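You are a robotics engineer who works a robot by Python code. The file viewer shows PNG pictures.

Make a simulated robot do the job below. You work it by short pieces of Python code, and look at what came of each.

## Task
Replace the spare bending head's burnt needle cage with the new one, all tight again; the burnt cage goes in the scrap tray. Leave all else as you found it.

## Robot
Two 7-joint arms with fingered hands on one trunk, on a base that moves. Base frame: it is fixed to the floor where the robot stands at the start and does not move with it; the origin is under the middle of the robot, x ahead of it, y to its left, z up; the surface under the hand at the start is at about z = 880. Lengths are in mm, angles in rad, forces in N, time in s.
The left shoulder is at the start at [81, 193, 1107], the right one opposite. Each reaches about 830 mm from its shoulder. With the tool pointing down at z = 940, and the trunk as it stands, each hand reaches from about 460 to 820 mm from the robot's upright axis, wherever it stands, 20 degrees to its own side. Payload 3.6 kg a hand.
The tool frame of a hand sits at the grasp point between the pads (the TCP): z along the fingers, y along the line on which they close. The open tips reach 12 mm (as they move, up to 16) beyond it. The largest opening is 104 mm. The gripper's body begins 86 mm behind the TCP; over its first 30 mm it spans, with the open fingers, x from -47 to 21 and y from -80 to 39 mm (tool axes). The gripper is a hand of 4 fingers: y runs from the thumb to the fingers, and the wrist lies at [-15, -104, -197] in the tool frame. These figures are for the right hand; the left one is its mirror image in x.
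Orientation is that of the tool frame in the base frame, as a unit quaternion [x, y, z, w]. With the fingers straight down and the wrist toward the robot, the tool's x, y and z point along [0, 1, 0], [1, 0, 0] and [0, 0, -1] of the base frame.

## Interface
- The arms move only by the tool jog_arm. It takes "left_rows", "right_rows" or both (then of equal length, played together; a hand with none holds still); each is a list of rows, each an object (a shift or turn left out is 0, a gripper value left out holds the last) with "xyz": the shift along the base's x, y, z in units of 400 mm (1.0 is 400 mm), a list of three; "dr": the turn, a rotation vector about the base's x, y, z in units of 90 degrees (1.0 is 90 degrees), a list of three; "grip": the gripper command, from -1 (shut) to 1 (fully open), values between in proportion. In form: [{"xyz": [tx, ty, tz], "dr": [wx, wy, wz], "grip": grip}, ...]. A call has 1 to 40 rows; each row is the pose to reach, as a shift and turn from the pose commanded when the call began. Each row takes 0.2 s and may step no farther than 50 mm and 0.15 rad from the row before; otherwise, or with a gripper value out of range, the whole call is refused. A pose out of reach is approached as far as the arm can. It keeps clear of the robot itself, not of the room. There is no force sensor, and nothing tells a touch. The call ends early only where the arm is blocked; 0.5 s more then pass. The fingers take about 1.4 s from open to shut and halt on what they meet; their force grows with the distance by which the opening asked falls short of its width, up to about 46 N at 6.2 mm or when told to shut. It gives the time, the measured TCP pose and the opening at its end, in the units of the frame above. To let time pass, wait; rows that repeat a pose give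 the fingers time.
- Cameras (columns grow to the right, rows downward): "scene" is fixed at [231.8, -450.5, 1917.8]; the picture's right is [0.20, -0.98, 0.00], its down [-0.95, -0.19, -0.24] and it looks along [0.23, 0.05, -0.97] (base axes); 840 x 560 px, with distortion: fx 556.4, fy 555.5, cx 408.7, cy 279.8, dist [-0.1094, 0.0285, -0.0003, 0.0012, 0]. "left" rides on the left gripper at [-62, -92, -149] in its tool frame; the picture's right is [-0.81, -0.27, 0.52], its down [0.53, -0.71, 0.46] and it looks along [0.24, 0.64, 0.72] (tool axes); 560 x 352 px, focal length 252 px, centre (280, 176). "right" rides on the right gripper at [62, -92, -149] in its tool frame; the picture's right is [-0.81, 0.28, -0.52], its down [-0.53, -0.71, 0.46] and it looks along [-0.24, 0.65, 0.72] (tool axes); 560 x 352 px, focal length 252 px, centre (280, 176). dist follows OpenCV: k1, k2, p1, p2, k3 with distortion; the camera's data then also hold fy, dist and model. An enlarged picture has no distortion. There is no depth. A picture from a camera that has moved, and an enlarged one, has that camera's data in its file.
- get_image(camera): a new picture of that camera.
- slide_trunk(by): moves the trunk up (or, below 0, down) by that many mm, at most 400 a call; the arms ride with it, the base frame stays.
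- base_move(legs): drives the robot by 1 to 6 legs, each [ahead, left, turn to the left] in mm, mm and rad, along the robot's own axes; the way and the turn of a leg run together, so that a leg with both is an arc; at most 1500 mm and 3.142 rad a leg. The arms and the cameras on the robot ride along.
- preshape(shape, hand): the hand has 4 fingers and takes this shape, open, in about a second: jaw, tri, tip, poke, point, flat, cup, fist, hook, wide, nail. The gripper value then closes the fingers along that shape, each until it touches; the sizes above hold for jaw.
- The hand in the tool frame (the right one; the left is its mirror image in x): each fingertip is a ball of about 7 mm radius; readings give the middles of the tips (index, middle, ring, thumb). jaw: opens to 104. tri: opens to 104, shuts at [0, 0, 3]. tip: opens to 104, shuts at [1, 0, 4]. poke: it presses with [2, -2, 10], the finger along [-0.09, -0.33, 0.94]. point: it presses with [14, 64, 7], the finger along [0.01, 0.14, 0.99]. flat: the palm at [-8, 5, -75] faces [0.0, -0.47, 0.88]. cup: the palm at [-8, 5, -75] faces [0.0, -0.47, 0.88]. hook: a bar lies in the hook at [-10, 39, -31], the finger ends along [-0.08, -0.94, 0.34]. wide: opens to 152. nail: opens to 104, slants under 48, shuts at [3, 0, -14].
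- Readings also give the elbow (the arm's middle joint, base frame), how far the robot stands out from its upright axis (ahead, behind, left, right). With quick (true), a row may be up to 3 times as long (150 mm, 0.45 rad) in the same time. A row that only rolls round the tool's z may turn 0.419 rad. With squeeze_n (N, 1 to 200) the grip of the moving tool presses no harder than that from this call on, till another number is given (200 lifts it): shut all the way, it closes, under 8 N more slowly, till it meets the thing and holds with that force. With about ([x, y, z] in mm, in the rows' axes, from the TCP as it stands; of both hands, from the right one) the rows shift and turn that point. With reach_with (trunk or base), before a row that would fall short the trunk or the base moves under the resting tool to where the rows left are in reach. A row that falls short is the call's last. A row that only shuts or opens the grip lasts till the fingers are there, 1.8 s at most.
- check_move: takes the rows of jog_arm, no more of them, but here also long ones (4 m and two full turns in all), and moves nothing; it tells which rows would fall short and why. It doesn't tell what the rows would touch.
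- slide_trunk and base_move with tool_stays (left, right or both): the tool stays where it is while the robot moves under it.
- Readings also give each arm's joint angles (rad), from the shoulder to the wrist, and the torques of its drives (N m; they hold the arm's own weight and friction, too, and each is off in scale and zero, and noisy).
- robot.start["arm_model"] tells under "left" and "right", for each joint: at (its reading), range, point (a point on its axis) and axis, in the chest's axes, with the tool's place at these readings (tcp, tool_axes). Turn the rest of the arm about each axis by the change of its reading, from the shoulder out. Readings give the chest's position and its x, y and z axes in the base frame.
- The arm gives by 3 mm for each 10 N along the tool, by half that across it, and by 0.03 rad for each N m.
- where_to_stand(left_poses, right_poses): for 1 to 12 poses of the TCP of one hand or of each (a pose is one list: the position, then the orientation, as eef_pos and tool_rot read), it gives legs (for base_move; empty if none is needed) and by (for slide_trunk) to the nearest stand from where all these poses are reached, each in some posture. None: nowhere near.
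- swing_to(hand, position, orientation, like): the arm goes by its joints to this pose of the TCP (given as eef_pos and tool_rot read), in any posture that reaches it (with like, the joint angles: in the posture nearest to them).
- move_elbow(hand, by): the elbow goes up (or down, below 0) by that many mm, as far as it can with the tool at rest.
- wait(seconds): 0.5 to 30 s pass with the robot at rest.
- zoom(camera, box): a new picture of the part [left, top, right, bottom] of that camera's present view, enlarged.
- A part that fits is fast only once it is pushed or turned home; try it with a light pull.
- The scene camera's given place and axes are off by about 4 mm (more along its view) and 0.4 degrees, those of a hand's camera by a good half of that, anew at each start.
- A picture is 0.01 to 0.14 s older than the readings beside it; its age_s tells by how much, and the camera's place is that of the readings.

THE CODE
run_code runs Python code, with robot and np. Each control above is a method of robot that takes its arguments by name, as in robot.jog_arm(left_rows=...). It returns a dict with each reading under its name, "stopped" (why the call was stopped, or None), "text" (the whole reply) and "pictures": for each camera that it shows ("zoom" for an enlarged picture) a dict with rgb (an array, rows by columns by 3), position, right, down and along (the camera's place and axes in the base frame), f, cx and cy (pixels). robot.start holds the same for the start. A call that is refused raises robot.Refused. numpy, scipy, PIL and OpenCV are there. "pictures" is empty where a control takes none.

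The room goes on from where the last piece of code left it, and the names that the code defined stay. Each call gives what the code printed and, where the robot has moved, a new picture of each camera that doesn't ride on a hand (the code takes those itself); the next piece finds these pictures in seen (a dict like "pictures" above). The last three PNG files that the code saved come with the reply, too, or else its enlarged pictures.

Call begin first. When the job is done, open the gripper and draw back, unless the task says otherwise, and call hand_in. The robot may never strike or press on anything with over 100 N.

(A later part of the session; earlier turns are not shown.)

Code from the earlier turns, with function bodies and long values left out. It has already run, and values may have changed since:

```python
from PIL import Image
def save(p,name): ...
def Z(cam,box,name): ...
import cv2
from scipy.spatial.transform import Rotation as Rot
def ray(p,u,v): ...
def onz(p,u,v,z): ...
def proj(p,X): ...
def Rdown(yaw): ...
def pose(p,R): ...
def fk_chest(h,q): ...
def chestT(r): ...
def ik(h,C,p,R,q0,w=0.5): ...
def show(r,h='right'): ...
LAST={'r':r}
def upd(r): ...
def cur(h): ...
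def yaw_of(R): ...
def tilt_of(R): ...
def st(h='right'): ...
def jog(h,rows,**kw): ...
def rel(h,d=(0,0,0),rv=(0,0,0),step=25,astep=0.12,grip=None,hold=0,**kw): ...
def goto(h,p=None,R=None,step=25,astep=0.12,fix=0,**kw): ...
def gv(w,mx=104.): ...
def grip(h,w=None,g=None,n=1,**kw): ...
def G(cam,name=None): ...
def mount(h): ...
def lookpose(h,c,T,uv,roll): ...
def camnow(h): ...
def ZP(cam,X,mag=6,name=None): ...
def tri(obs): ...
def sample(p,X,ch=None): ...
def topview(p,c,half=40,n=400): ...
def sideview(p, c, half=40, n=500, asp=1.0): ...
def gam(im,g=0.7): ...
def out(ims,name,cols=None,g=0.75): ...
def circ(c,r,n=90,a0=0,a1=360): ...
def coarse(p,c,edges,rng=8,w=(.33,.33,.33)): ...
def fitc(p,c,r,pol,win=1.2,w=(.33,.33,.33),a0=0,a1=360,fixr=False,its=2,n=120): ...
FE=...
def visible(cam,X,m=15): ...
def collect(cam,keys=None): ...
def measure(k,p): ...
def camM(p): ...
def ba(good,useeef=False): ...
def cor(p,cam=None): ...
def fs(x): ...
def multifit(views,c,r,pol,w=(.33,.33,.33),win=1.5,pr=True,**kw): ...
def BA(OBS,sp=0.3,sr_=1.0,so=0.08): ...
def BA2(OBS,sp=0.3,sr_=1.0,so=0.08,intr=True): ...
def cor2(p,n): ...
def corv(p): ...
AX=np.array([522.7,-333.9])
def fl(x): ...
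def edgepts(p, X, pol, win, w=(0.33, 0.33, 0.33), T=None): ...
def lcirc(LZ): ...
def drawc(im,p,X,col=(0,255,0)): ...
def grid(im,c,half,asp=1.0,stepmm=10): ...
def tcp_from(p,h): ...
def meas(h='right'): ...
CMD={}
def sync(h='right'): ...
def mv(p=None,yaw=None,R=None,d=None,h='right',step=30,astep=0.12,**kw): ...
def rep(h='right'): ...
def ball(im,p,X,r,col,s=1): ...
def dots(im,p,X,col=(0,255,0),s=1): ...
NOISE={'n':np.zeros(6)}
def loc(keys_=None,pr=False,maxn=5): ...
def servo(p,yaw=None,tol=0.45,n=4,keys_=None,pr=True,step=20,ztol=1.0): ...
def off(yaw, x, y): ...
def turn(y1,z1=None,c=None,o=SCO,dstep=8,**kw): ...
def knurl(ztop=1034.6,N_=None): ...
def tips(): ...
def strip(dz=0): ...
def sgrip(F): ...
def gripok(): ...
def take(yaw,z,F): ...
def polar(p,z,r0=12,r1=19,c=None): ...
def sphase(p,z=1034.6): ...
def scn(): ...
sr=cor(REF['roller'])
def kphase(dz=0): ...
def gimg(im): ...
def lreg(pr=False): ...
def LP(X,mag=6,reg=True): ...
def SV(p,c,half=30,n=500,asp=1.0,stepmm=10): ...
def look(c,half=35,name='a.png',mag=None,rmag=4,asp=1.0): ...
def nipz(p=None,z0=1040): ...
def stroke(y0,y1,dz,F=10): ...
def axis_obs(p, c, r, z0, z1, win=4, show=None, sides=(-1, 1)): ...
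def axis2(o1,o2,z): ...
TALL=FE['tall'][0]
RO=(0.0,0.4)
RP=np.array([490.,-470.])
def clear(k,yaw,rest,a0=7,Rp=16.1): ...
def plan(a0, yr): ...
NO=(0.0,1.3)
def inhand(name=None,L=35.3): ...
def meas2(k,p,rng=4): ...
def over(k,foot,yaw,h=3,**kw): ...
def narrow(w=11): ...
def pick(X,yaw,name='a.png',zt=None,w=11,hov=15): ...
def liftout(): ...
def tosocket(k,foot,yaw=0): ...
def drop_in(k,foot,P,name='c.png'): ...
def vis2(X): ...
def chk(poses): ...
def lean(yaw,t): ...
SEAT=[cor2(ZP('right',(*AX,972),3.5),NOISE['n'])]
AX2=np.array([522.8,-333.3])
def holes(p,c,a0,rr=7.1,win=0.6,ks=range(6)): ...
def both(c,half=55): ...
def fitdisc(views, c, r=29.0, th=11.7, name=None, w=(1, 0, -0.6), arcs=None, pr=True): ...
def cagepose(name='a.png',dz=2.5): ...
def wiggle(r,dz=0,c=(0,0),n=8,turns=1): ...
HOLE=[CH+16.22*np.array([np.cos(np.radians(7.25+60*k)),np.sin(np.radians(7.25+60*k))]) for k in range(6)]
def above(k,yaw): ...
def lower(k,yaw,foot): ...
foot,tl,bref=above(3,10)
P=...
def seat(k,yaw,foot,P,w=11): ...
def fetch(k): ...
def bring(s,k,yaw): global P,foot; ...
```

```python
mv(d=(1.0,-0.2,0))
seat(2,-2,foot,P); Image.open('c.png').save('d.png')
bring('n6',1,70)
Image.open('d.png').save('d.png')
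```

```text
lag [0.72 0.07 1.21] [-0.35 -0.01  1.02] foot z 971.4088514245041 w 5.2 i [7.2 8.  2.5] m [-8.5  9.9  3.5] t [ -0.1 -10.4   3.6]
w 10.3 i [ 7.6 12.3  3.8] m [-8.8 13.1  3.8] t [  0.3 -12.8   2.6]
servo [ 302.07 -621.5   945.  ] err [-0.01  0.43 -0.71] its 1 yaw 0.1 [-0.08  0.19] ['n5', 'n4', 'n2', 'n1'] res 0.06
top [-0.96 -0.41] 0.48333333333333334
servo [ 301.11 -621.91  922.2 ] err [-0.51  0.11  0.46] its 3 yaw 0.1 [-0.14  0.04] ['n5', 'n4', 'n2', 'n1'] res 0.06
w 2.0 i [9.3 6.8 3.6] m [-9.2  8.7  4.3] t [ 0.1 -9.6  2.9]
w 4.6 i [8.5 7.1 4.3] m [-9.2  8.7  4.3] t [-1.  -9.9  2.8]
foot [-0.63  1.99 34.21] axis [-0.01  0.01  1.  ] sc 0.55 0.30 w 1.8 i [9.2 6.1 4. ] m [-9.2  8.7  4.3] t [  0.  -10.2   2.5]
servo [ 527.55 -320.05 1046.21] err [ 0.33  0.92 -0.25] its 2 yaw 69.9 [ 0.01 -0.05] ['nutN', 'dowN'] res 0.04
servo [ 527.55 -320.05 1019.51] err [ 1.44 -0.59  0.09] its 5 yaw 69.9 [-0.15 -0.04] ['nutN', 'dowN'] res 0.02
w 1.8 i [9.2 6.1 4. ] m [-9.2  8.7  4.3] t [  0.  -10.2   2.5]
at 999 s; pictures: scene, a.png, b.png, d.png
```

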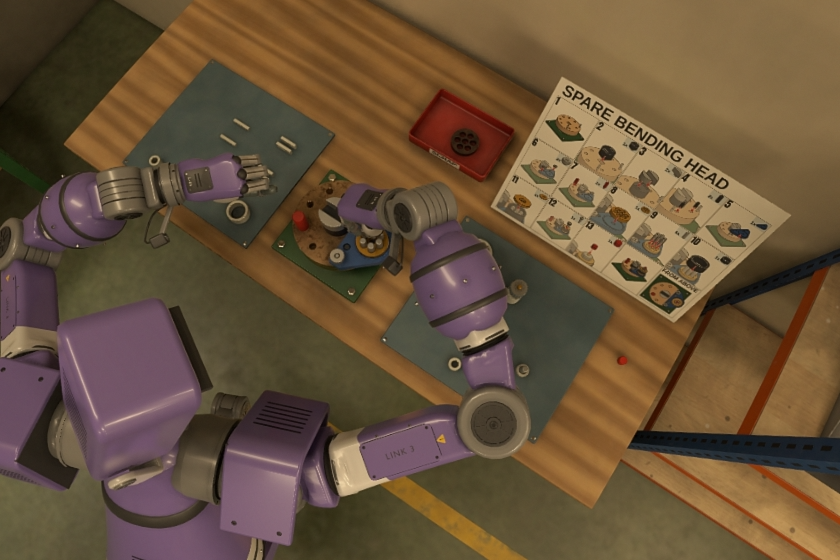

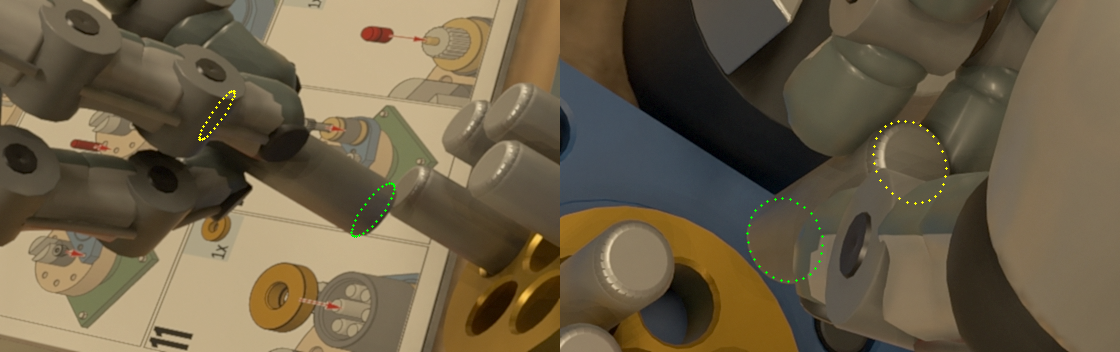

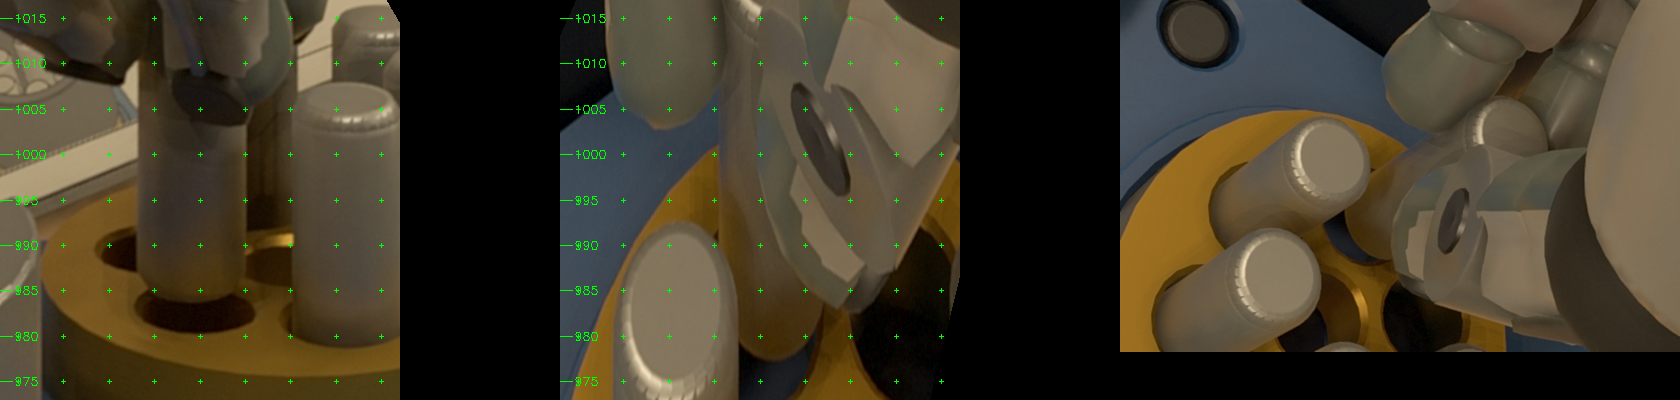

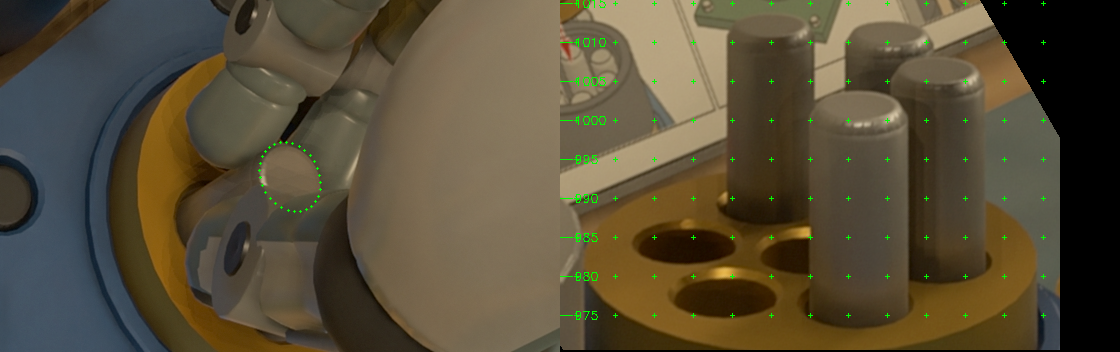

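```python
T=np.r_[HOLE[1],985.3]-Rdown(70).apply(foot); CMD['right'][0]+=np.array([0.7,-0.3,0])
P,R=servo(T,70,tol=0.55,n=8,step=4)
assert np.linalg.norm((P-T)[:2])<0.9
seat(1,70,foot,P); Image.open('c.png').save('d.png')
bring('n3',0,7)
Image.open('d.png').save('d.png')
```

```text
servo [ 527.55 -320.05 1019.51] err [0.21 0.32 0.86] its 0 yaw 70.0 [-0.07 -0.12] ['nutN', 'dowN'] res 0.02
lag [ 0.28 -0.41  1.12] [-0.05 -1.25  1.58] foot z 972.0636422182097 w 1.1 i [9.2 6.1 4. ] m [-7.8  9.2  4.8] t [  0.  -10.2   2.5]
w 10.3 i [ 8.7 13.1  3.9] m [-7.8 14.4  4. ] t [ -0.4 -14.9   4.6]
servo [ 357.4  -644.88  945.  ] err [-0.46 -0.55  0.29] its 1 yaw -0.0 [-0.05 -0.17] ['n6', 'n5', 'n4', 'n2', 'n1'] res 0.03
top [-0.06  0.61] 0.575
servo [ 357.34 -644.27  922.2 ] err [ 0.13  0.12 -0.48] its 0 yaw 0.0 [-0.11 -0.08] ['n6', 'n5', 'n4', 'n2', 'n1'] res 0.03
w 4.4 i [9.8 9.1 2.2] m [-8.4  9.6  4. ] t [ 1.6 -8.8  2.4]
w 4.4 i [9.8 9.1 2.2] m [-8.4  9.6  4. ] t [ 1.6 -8.8  2.4]
foot [ 0.25  2.05 33.42] axis [ 0.02 -0.04  1.  ] sc 0.60 0.19 w 4.5 i [9.8 9.1 2.2] m [-8.4  9.6  4. ] t [ 1.6 -8.8  2.4]
servo [ 536.63 -331.8  1045.42] err [-1.05  0.36 -0.49] its 2 yaw 6.9 [0.03 0.24] ['nutN', 'dowN', 'dowF'] res 0.10
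servo [ 536.63 -331.8  1018.72] err [ 0.1   0.44 -0.18] its 1 yaw 6.9 [-0.04  0.28] ['nutN', 'dowN', 'dowF'] res 0.13
w 4.5 i [9.  8.8 3.4] m [-8.4  9.6  2.9] t [ 0.7 -8.   2.8]
at 1033 s; pictures: scene, a.png, b.png, d.png
```

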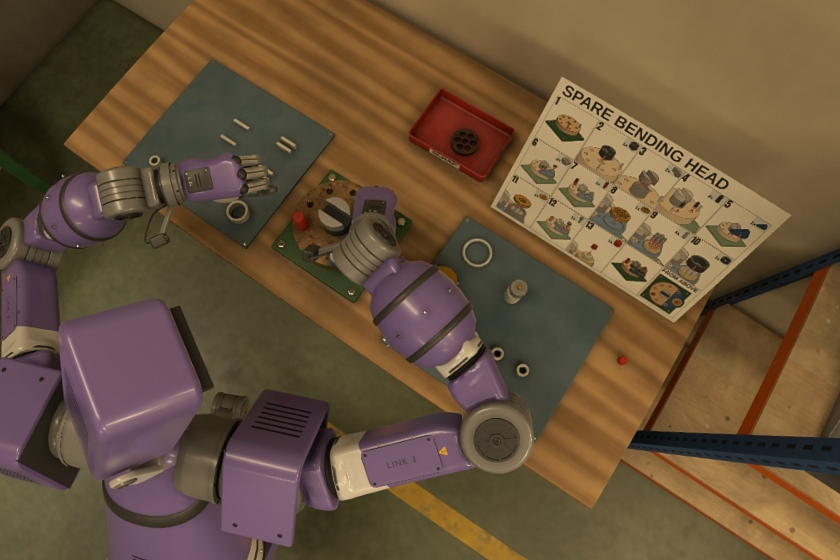

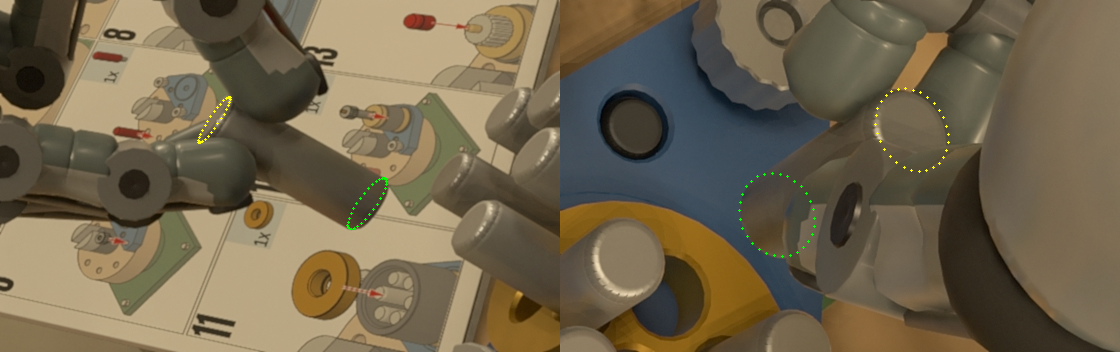

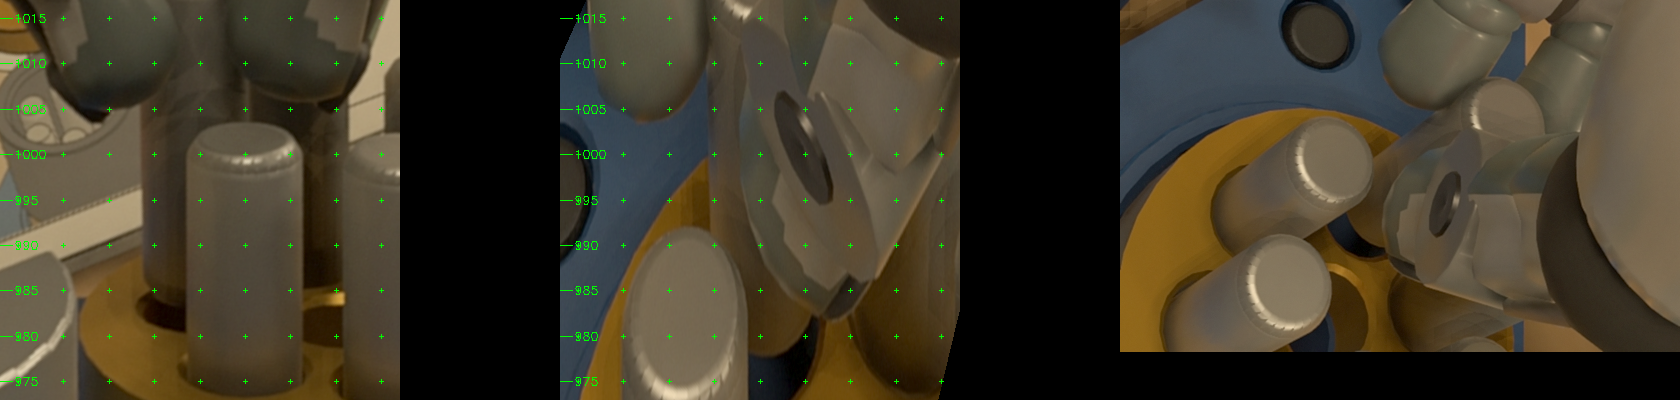

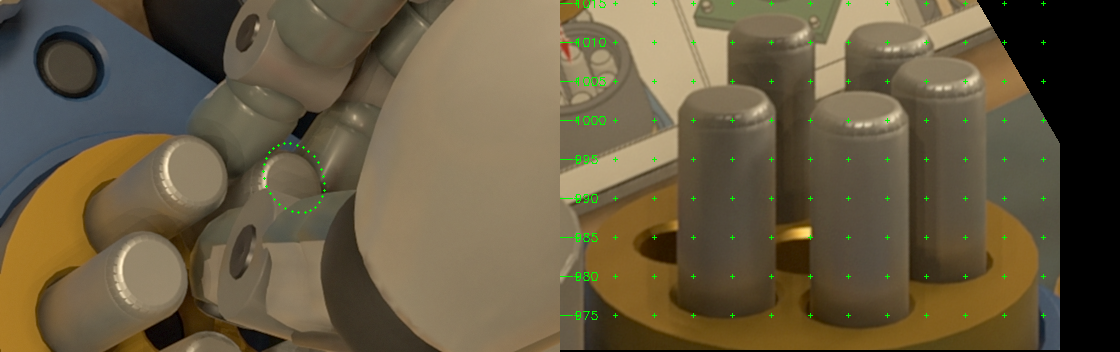

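```python
seat(0,7,foot+np.array([0,0,0.7]),P,w=9.5)
mv((570,-385,1055),0); P,R=loc(pr=True); NV2=[cor2(ZP('right',(*AX,995),3.2),NOISE['n'])]
mv((470,-540,1060),0); NV2.append(scn())
NP2=[]
for k in range(6):
    c=np.r_[HOLE[k],1007.3]; cs=[fitc(p,coarse(p,c,[(5.2,-1)],rng=1.5),5.2,-1,0.8) for p in NV2]; NP2.append(np.mean([f[0][:2] for f in cs],0)); print(k,[f[0][:2]-HOLE[k] for f in cs])
a=LP((*AX,995),5.5); out([SV(a,(*AX,990),36,800,0.8)],'b.png',g=0.6)
out([topview(p,(*AX2,1007),36,500) for p in NV2],'a.png',2,g=0.6)
```

```text
lag [-0.01  0.57 -1.23] [ 0.1   0.25 -1.37] foot z 971.4634666815707 w 4.5 i [9.  8.8 3.4] m [-9.6  9.4  3.9] t [ 0.7 -8.   2.8]
w 7.1 i [ 9.1 10.7  4.1] m [-9.5 12.3  4.1] t [ -0.4 -10.6   3.3]
loc [ 569.63 -384.26 1054.11] -cmd [-0.37  0.74 -0.89] yaw 0.21 [-0.06  0.12] ['nutN', 'dowN', 'nutF', 'dowF'] res 0.17 | raw cam [-0.07  0.69 -0.75] eef [ 0.17 -0.24  0.59]
0 [array([ 0.07, -0.55]), array([-0.6 , -0.35])]
1 [array([-0.72,  0.19]), array([-0.69,  0.16])]
2 [array([-0.96, -0.07]), array([-0.9 , -0.19])]
3 [array([-0.84, -0.23]), array([ 0.08, -0.4 ])]
4 [array([-0.81,  0.4 ]), array([-0.79,  0.24])]
5 [array([-0.28, -0.4 ]), array([-0.43,  0.31])]
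at 1042 s; pictures: scene, z.png, b.png, a.png
```

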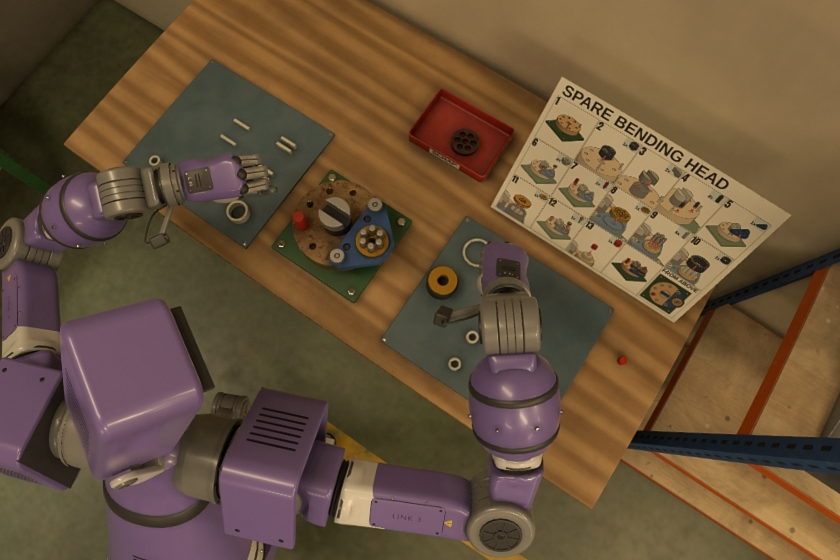

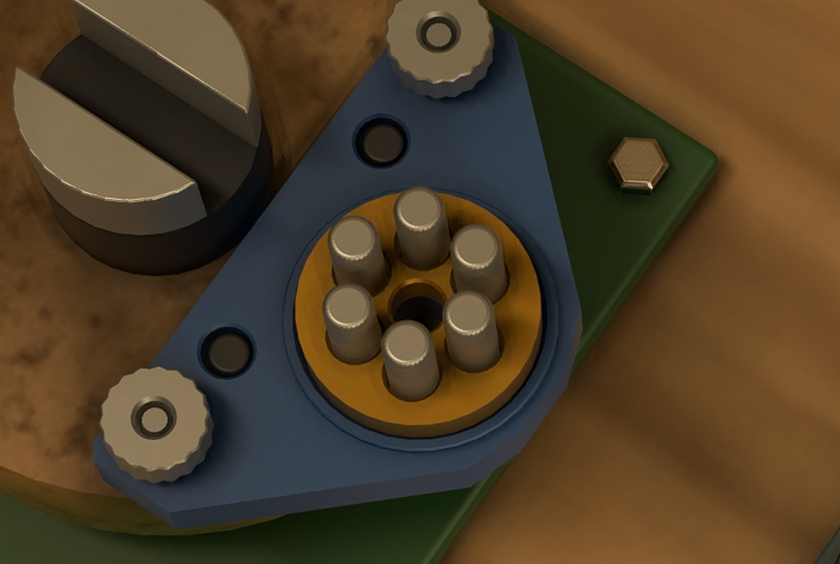

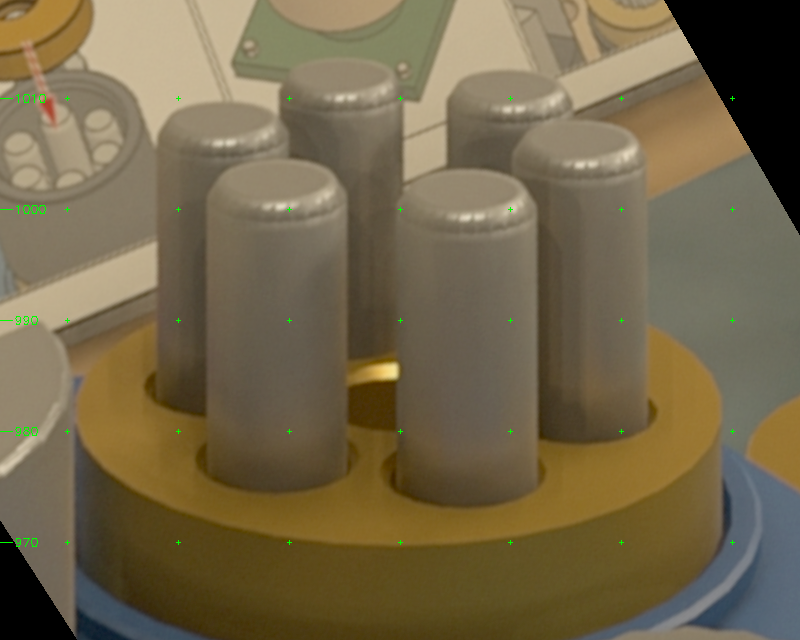

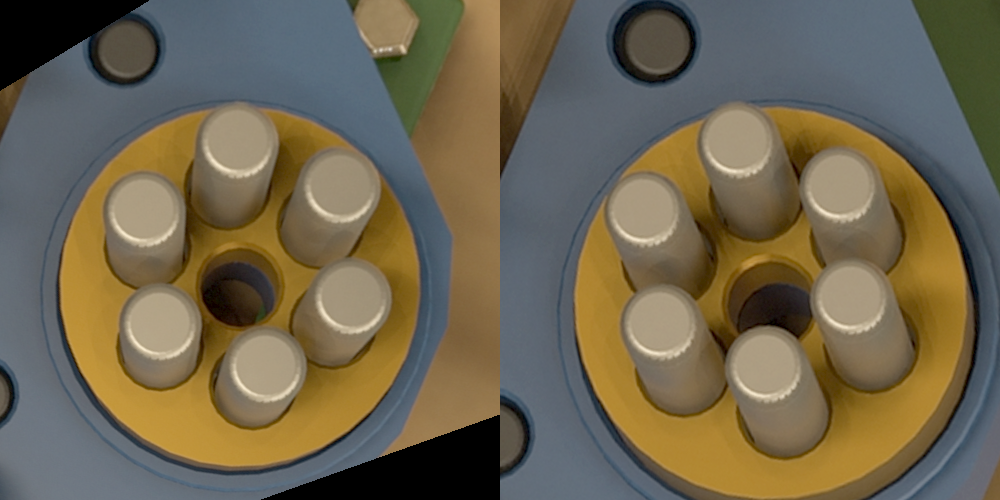

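```python
mv((540,-540,990),0); P,R=loc(pr=True); b=cor2(ZP('right',(*RP,915),3.5),NOISE['n'])
mv((430,-620,1040),0); ps=cor(Z('scene',[410,255,475,310],'z.png'),'scene')
c=coarse(ps,(*RP,926.3),[(27,-1)],rng=4,w=(1,0,-0.6)); Wp=multifit([b,ps],c,27,-1,w=(1,0,-0.6),win=0.8)
for p in (b,ps): print(fitc(p,Wp[0],27,-1,0.7,w=(1,0,-0.6)))
out([topview(p,(*Wp[0][:2],917.5),38,500) for p in (b,ps)],'a.png',2,g=0.5)
```

```text
loc [ 538.51 -540.7   986.5 ] -cmd [-1.49 -0.7  -3.5 ] yaw 0.29 [-0.19  0.13] ['ring'] res 0.01 | raw cam [ 0.11 -0.26  0.12] eef [-1.51 -0.    0.5 ]
[ 491.1  -470.19  925.34] r 26.74 [0.08 0.08] [0.82 0.76]
(array([ 491.06, -470.25,  925.34]), np.float64(26.73270985948945), 0.8416666666666667)
(array([ 491.12, -470.11,  925.34]), np.float64(26.748114643879877), 0.775)
at 1045 s; pictures: scene, z.png, a.png
```

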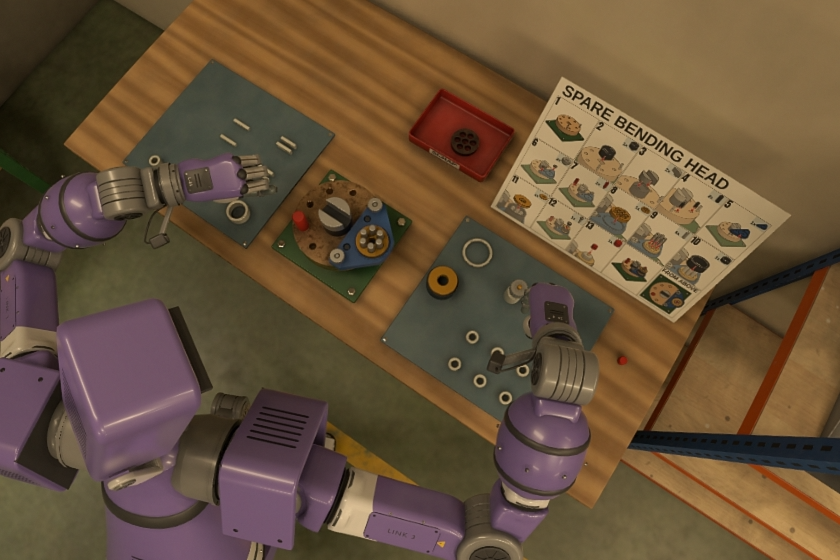

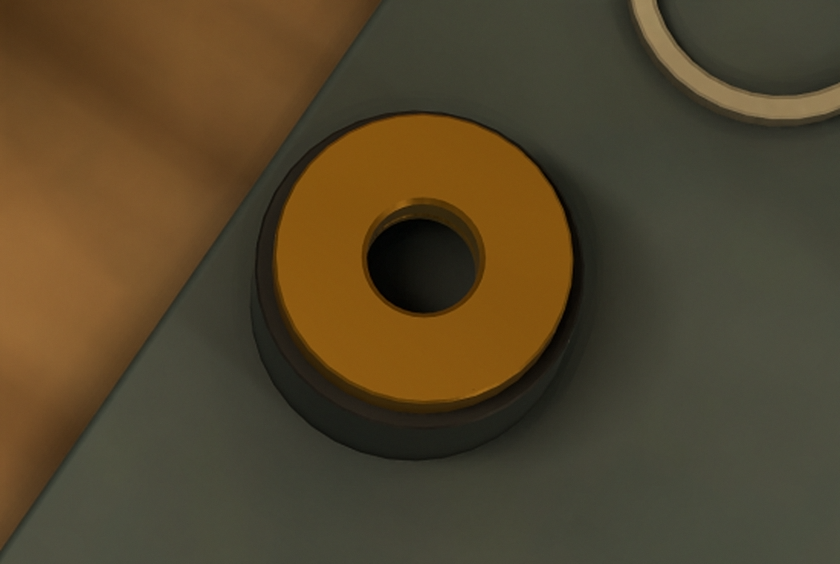

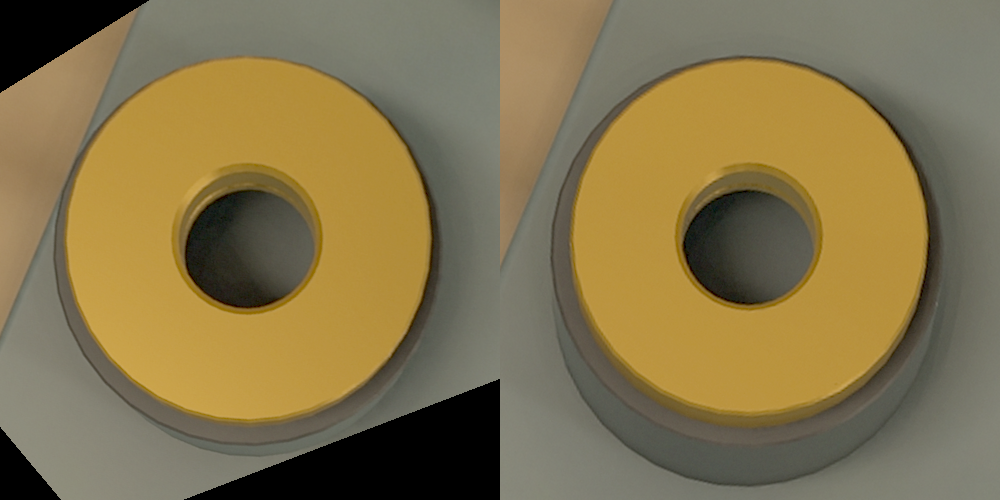

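```python
FE['wash2']=[Wp[0].copy(),26.74,None]; RC2=np.array([491.1,-469.9])
grip('right',74,squeeze_n=5,n=2); mv((*RC2,1040),15); mv((*RC2,975),15)
def locw():
    p=ZP('right',Wp[0],3.3); q=cor(p); f=fitc(q,coarse(q,Wp[0],[(26.74,-1)],rng=3,w=(1,0,-0.6)),26.74,-1,1.0,w=(1,0,-0.6),fixr=True); P,R=tcp_from(p,'right'); e=f[0]-Wp[0]; return P-e,f[2]
for z in (945,912):
    T=np.r_[RC2,z]-off(15,*RO); mv(T,step=8)
    for i in range(4):
        P,q=locw(); e=P-T; print(z,e,q)
        if np.linalg.norm(e[:2])<0.7 and abs(e[2])<1.2: break
        CMD['right'][0]+=0.7*e; mv(T)
grip('right',61,n=2); grip('right',55,n=2); print(tips()); grip('right',48,n=2); print(tips())
jog('right',[{'xyz':[0,0,0]}]*3,squeeze_n=13); upd(robot.wait(seconds=1.5)); print(tips())
ims=[np.array(ZP('right',(*RC2,910),2.5)['rgb'])]
mv(d=(0,0,12),step=2); print(tips()); rep(); ims.append(np.array(ZP('right',(*RC2,920),2.5)['rgb'])); out(ims,'a.png')
```

```text
945 [ 1.68  0.32 -3.04] 0.6416666666666667
945 [-0.48 -1.36 -0.63] 0.49166666666666664
945 [-0.89 -0.42  0.02] 0.4
945 [ 0.26 -0.    0.83] 0.4083333333333333
912 [-1.03  0.77  1.29] 0.2833333333333333
912 [ 0.5  -0.17 -1.28] 0.5416666666666666
912 [ 0.7  -0.33 -0.89] 0.5583333333333333
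912 [ 0.36 -0.36  0.67] 0.5166666666666667
w 55.2 i [ 8.2 34.8  4.9] m [-7.8 36.3  3.9] t [ -1.  -34.9   2.8]
w 54.5 i [ 8.8 34.7  4.1] m [-7.6 34.9  3.9] t [ -1.  -34.9   2.8]
w 53.3 i [ 9.6 33.6  4.1] m [-9.4 34.8  3.8] t [  0.3 -34.1   3.6]
w 53.2 i [ 9.6 33.6  4.1] m [-8.1 34.7  3.3] t [  0.3 -34.1   3.6]
t 1060.0 cmd [ 490.71 -470.    924.  ] cam-cmd [-0.03  0.17  1.06] eef-cmd [-0.11  1.    1.  ] yaw 14.9 tilt [ 0.03 -0.12] w 53.2 idx [ 9.6 33.6  4.1] th [  0.3 -34.1   3.6] q [-0.37  1.46  1.07  2.11  1.45 -1.08  0.21]
at 1060 s; pictures: scene, a.png
```

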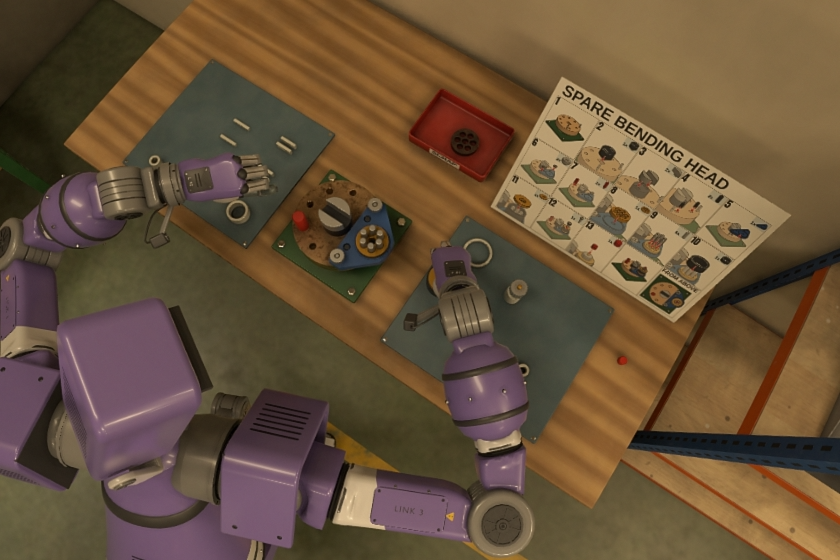

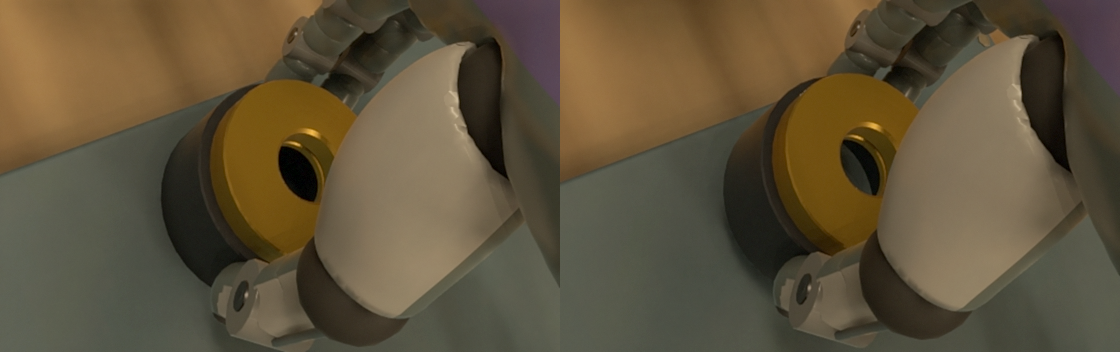

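```python
mv(d=(0,0,126),step=14); NCN=np.array([522.2,-333.5]); mv(np.r_[NCN,1050]-off(15,*RO),step=12)
P,R=servo(np.r_[NCN,1041]-off(15,*RO),15,tol=0.8,step=4); print(tips())
def rollpose(name='a.png'):
    P,R=loc(); y=yaw_of(R); c=P+R.apply([0,0.4,-4.5]); a=LP(c+[0,0,-14],4.2); b=cor2(ZP('right',c+R.apply([6,0,8]),2.9),NOISE['n'])
    o1=axis_obs(a,c,29.8,c[2]-27,c[2]-19,win=3); print('left lateral',o1['o'],o1['rt'],o1['sl'])
    g=(.33,.33,.33)
    arcs=[(b,y+62,y+130,-28.0,0,g),(a,40,176,-28.0,0,g),(a,60,156,-0.7,0,g),(b,y+62,y+125,-0.7,0,g)]
    x=fitdisc([a,b],c,r=29.8,th=28.0,arcs=arcs,name=name); bot=x[:3]+Rot.from_rotvec([x[3],x[4],0]).apply([0,0,-28.7])
    print('bottom',bot,'in hand',R.inv().apply(bot-P)); return bot,x,P,R,a,b
bot,x,P,R,a,b=rollpose(); out([SV(a,(*NCN,1020),42,700,0.9,5)],'b.png',g=0.6)
```

```text
servo [ 521.81 -333.6  1041.  ] err [ 0.26  0.27 -0.51] its 1 yaw 14.9 [ 0.1 -0.1] ['nutN', 'dowN'] res 0.10
w 52.3 i [ 7.9 34.4  4. ] m [-9.2 35.3  4.7] t [  0.3 -34.1   3.6]
left lateral -1.1000000000000068 [-0.95 -0.3   0.  ] -0.06999999999999995
disc [ 523.15 -333.63 1043.65] tilt deg [-0.03 -0.68] med res 0.25 inl 0.91
bottom [ 523.49 -333.64 1014.96] in hand [-0.61  1.26 25.53]
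at 1068 s; pictures: scene, a.png, b.png
```

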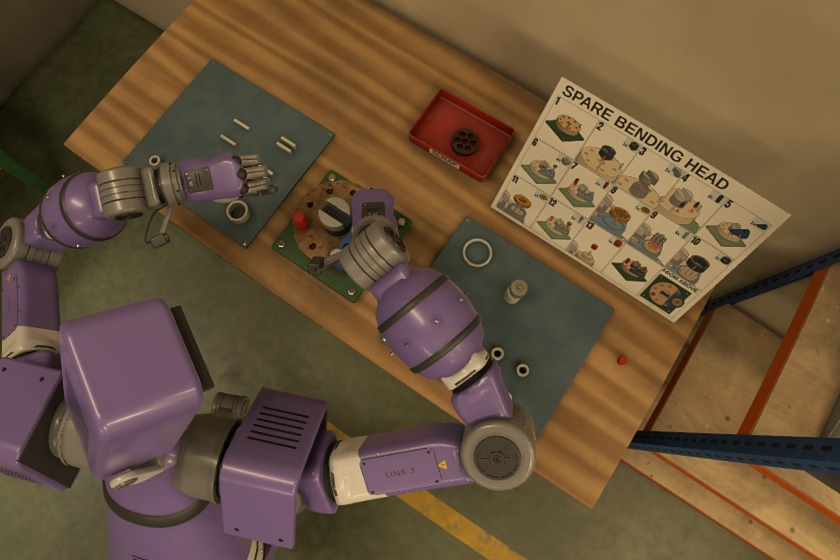

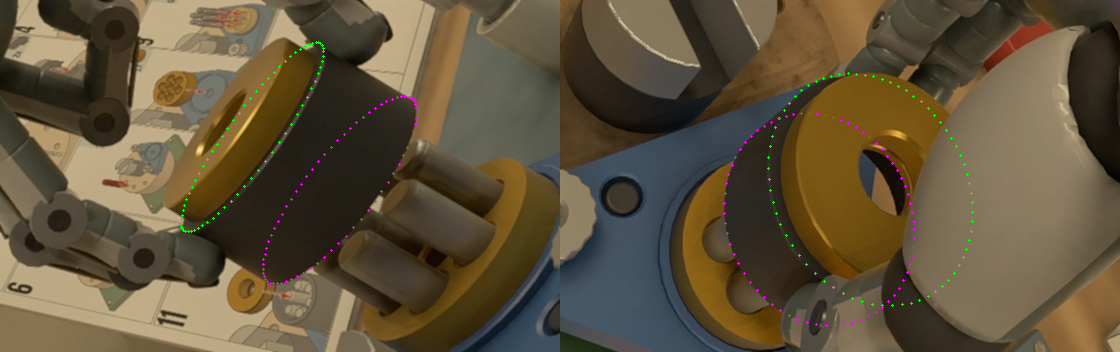

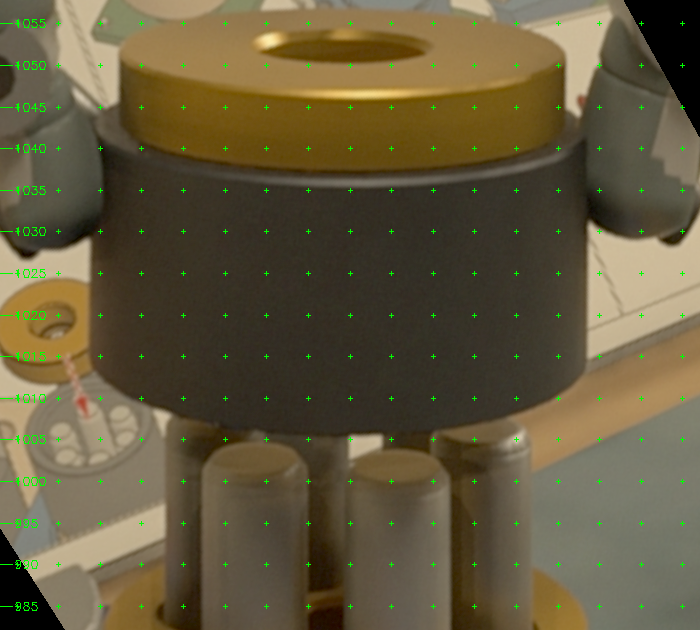

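```python
dv=bot-P
P,R=servo(np.r_[NCN,1009.5]-dv,15,tol=0.4,step=2,n=7)
mv(d=(0,0,-6),step=1.2); P1,R=loc(pr=True); print(tips())
a,b=look((*NCN,1005),45,'a.png',rmag=2.8)
```

```text
servo [ 520.78 -333.19 1035.03] err [ 0.   -0.11  0.92] its 5 yaw 14.8 [ 0.1  -0.13] ['nutN', 'dowN'] res 0.07
loc [ 521.2  -332.64 1029.74] -cmd [0.42 0.55 0.71] yaw 14.81 [ 0.01 -0.11] ['nutN', 'dowN'] res 0.08 | raw cam [ 0.27  0.37 -0.24] eef [-0.3  -0.36  0.26]
w 52.2 i [ 7.9 34.4  4. ] m [-8.6 35.5  4.1] t [  0.3 -34.1   3.6]
at 1073 s; pictures: scene, a.png
```

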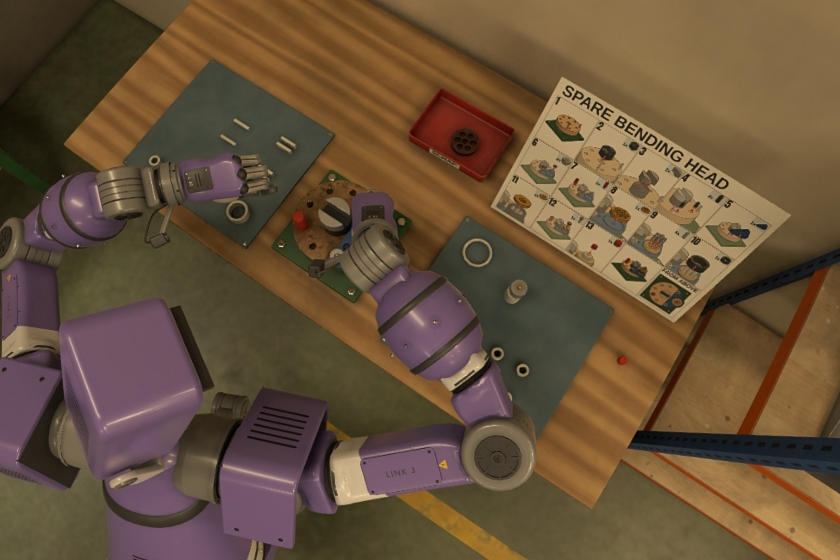

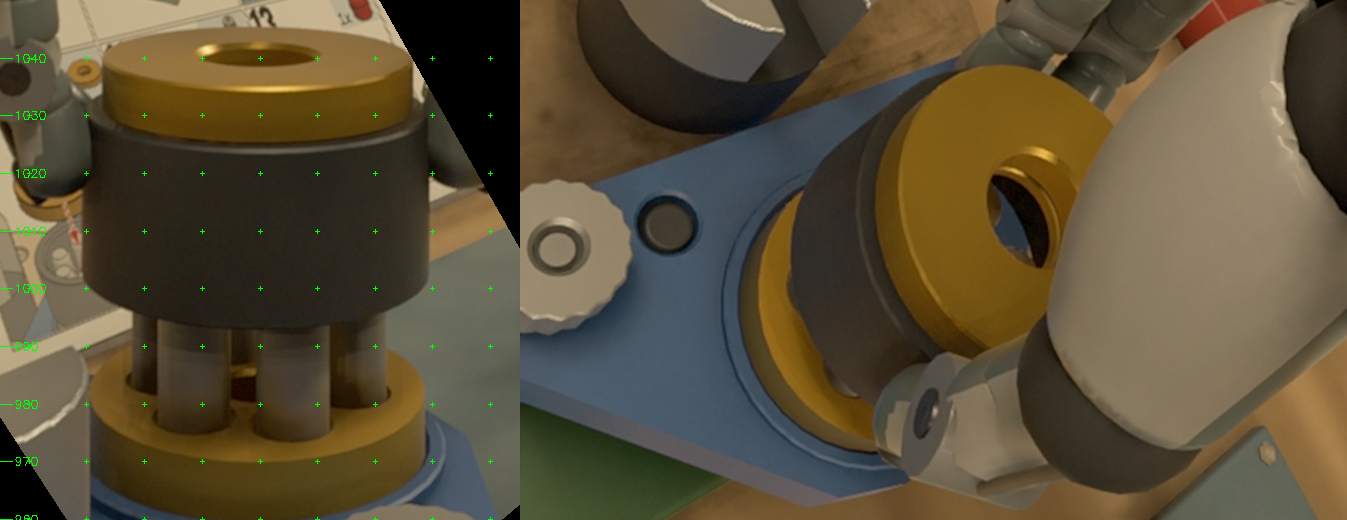

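```python
mv(d=(0.2,-0.1,-12),step=2); P1,R=loc(pr=True)
mv(d=(0,0,(983.0-dv[2])-P1[2]),step=1.5); P1,R=loc(pr=True); print(P1[2]+dv[2])
mv(d=(0,0,-1.8),step=1); P1,R=loc(pr=True); print(P1[2]+dv[2],tips())
a,b=look((*NCN,1000),45,'a.png',rmag=2.8)
```

```text
loc [ 521.17 -332.67 1016.66] -cmd [ 0.18  0.62 -0.37] yaw 14.77 [ 0.05 -0.11] ['nutN', 'dowN'] res 0.10 | raw cam [-0.72 -0.1  -0.77] eef [-0.27  1.07  0.14]
loc [ 522.24 -332.91 1009.82] -cmd [1.26 0.38 0.93] yaw 14.86 [ 0.11 -0.24] ['nutN', 'dowN'] res 0.07 | raw cam [-0.89  0.4  -0.76] eef [ 0.16 -0.19 -0.02]
984.2918983332041
loc [ 521.99 -332.04 1009.28] -cmd [1.01 1.25 2.19] yaw 14.93 [ 0.29 -0.26] ['nutN', 'dowN'] res 0.07 | raw cam [-1.23  0.53 -0.77] eef [-0.79  0.54 -0.98]
983.7527099117939 w 52.1 i [ 7.9 34.4  4. ] m [-8.9 34.2  4. ] t [  0.3 -34.1   3.6]
at 1077 s; pictures: scene, a.png
```

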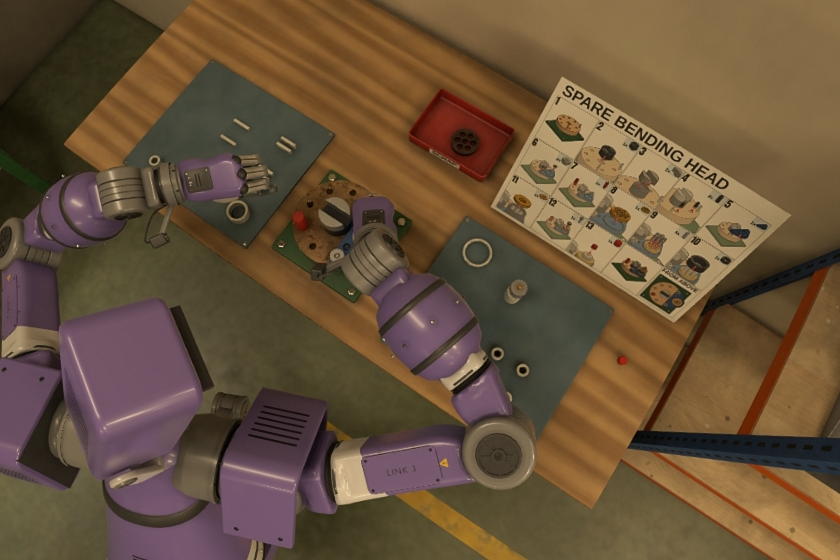

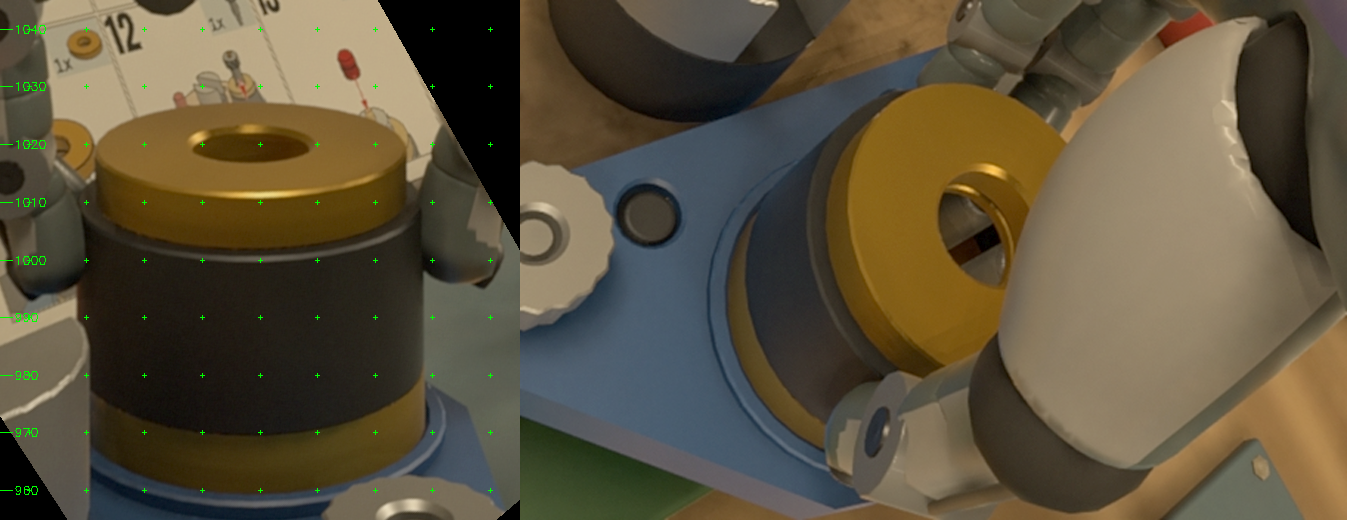

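```python
def washer():
    P,R=loc(); b=cor2(ZP('right',(*AX2,1019),3.3),NOISE['n']); y=yaw_of(R); f=fitc(b,(*AX2,1019.7),26.9,-1,1.5,w=(1,0,-0.6),fixr=True,a0=y-20,a1=y+60)
    a=LP((*AX2,1012)); o=axis_obs(a,AX2,26.9,1013,1017,win=2.5); o2=axis_obs(b,AX2,26.9,1013,1018,win=2.5,sides=(-1,)); xy,_=axis2(o,o2,1015); print('washer',f[0][:2]-AX2,f[2],'lateral',o['o'],o2['o'],xy-AX2); return f[0][:2]-AX2,o['o']
washer()
mv(d=(-0.6,-0.7,1.2),step=1); mv(d=(0,0,-0.8)); loc(pr=True); washer()
grip('right',68,n=2); mv(d=(0,0,40),step=6); mv((570,-385,1062),0); P,R=loc(); b=cor2(ZP('right',(*AX,1010),3.2),NOISE['n'])
mv((470,-520,1065),0); s_=scn()
for p in (b,s_): print(fitc(p,(*AX2,1019.7),26.9,-1,1.2,w=(1,0,-0.6))[0]-np.r_[AX2,0])
a=LP((*AX,1000),4.5); out([SV(a,(*AX,1005),50,700,0.9)],'b.png',g=0.6)
```

```text
washer [1.23 0.49] 0.9333333333333333 lateral -0.9500000000000055 -0.7500000000000062 [0.84 0.5 ]
loc [ 520.78 -332.4  1009.08] -cmd [0.39 1.59 1.59] yaw 14.93 [ 0.07 -0.2 ] ['nutN', 'dowN'] res 0.12 | raw cam [ 0.09 -0.9  -0.51] eef [-1.48 -0.2  -0.98]
washer [-0.25  0.18] 0.9 lateral 0.3499999999999899 -8.881784197001252e-15 [-0.44  0.22]
[  -0.81    0.27 1019.7 ]
[  -0.77    0.35 1019.7 ]
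at 1084 s; pictures: scene, z.png, b.png
```

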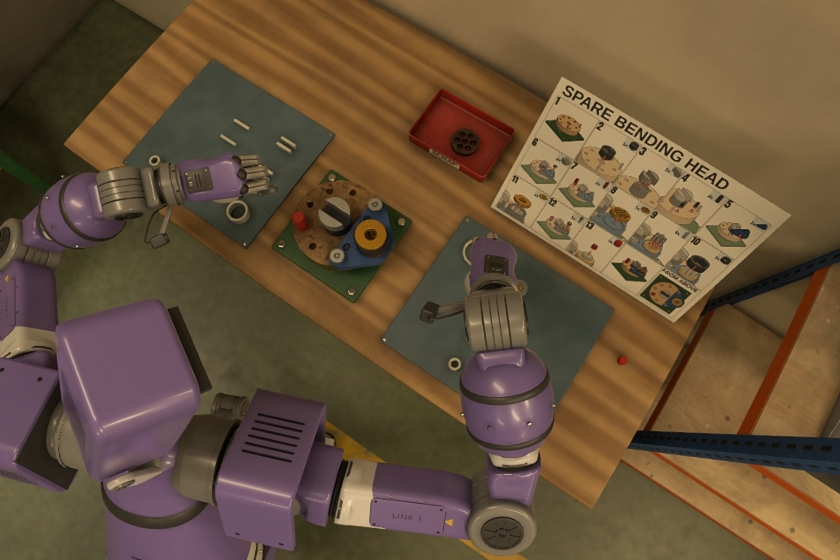

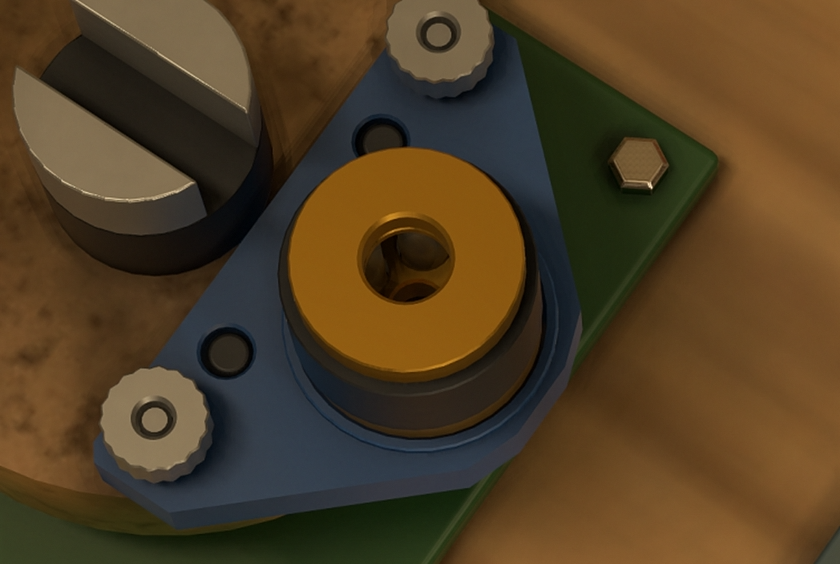

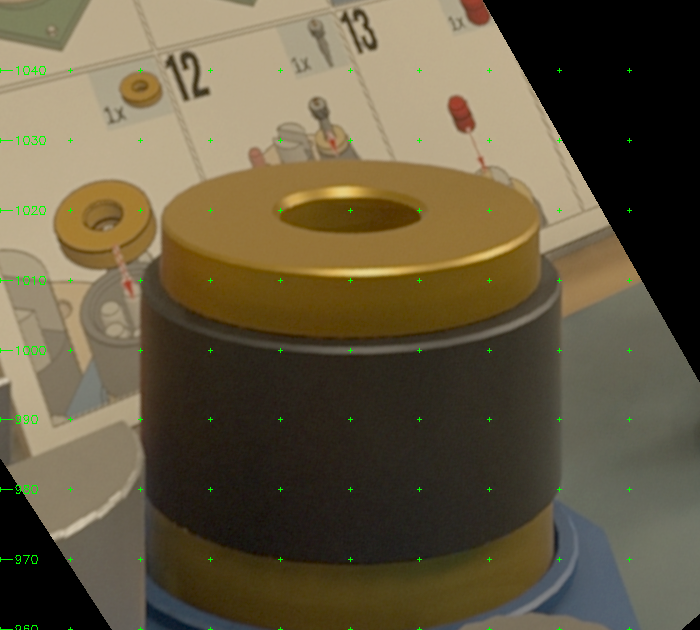

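```python
def brshift(p,q=None):
    q=q or SEAT[2]; res=[]
    for c,half in [((486,-297,971),9),((571,-345,971),9),((492,-345,971),8)]:
        A=gimg(topview(q,c,half,int(half*20)+1)); B=gimg(topview(p,c,half+2,int((half+2)*20)+1)); sc=cv2.matchTemplate(B,A[3:-3,3:-3],cv2.TM_CCOEFF_NORMED); i,j=np.unravel_index(sc.argmax(),sc.shape); res.append((-(i-23)*0.1,-(j-23)*0.1,sc.max()))
    return np.array(res)
print(brshift(s_),brshift(sr))
for k in ['dowF','dowN']:
    f=meas2(k,s_); print(k,(f[0]-FE[k][0])[:2],f[2])
mv((400,-480,1065),0); ps=cor(Z('scene',[490,268,545,315],'z.png'),'scene')
c=coarse(ps,(*TALL[:2],961),[(15.3,-1)],rng=3); f=fitc(ps,c,15.3,-1,1.0,fixr=True); print(f,f[0]-TALL); SC=f[0][:2]
out([topview(ps,f[0],25,400)],'a.png')
```

```text
[[ 0.    0.    0.97]
 [ 2.3   1.2   0.96]
 [-0.2   0.2   0.78]] [[ 0.    0.    0.97]
 [ 2.3   0.5   0.79]
 [-0.4  -0.4   0.75]]
dowF [-0.03  0.12] 0.525
dowN [-0.05 -0.04] 0.7333333333333333
(array([ 493.83, -605.35,  961.  ]), 15.3, 0.24166666666666667) [-1.48 -0.59 33.7 ]
at 1085 s; pictures: scene, z.png, a.png
```

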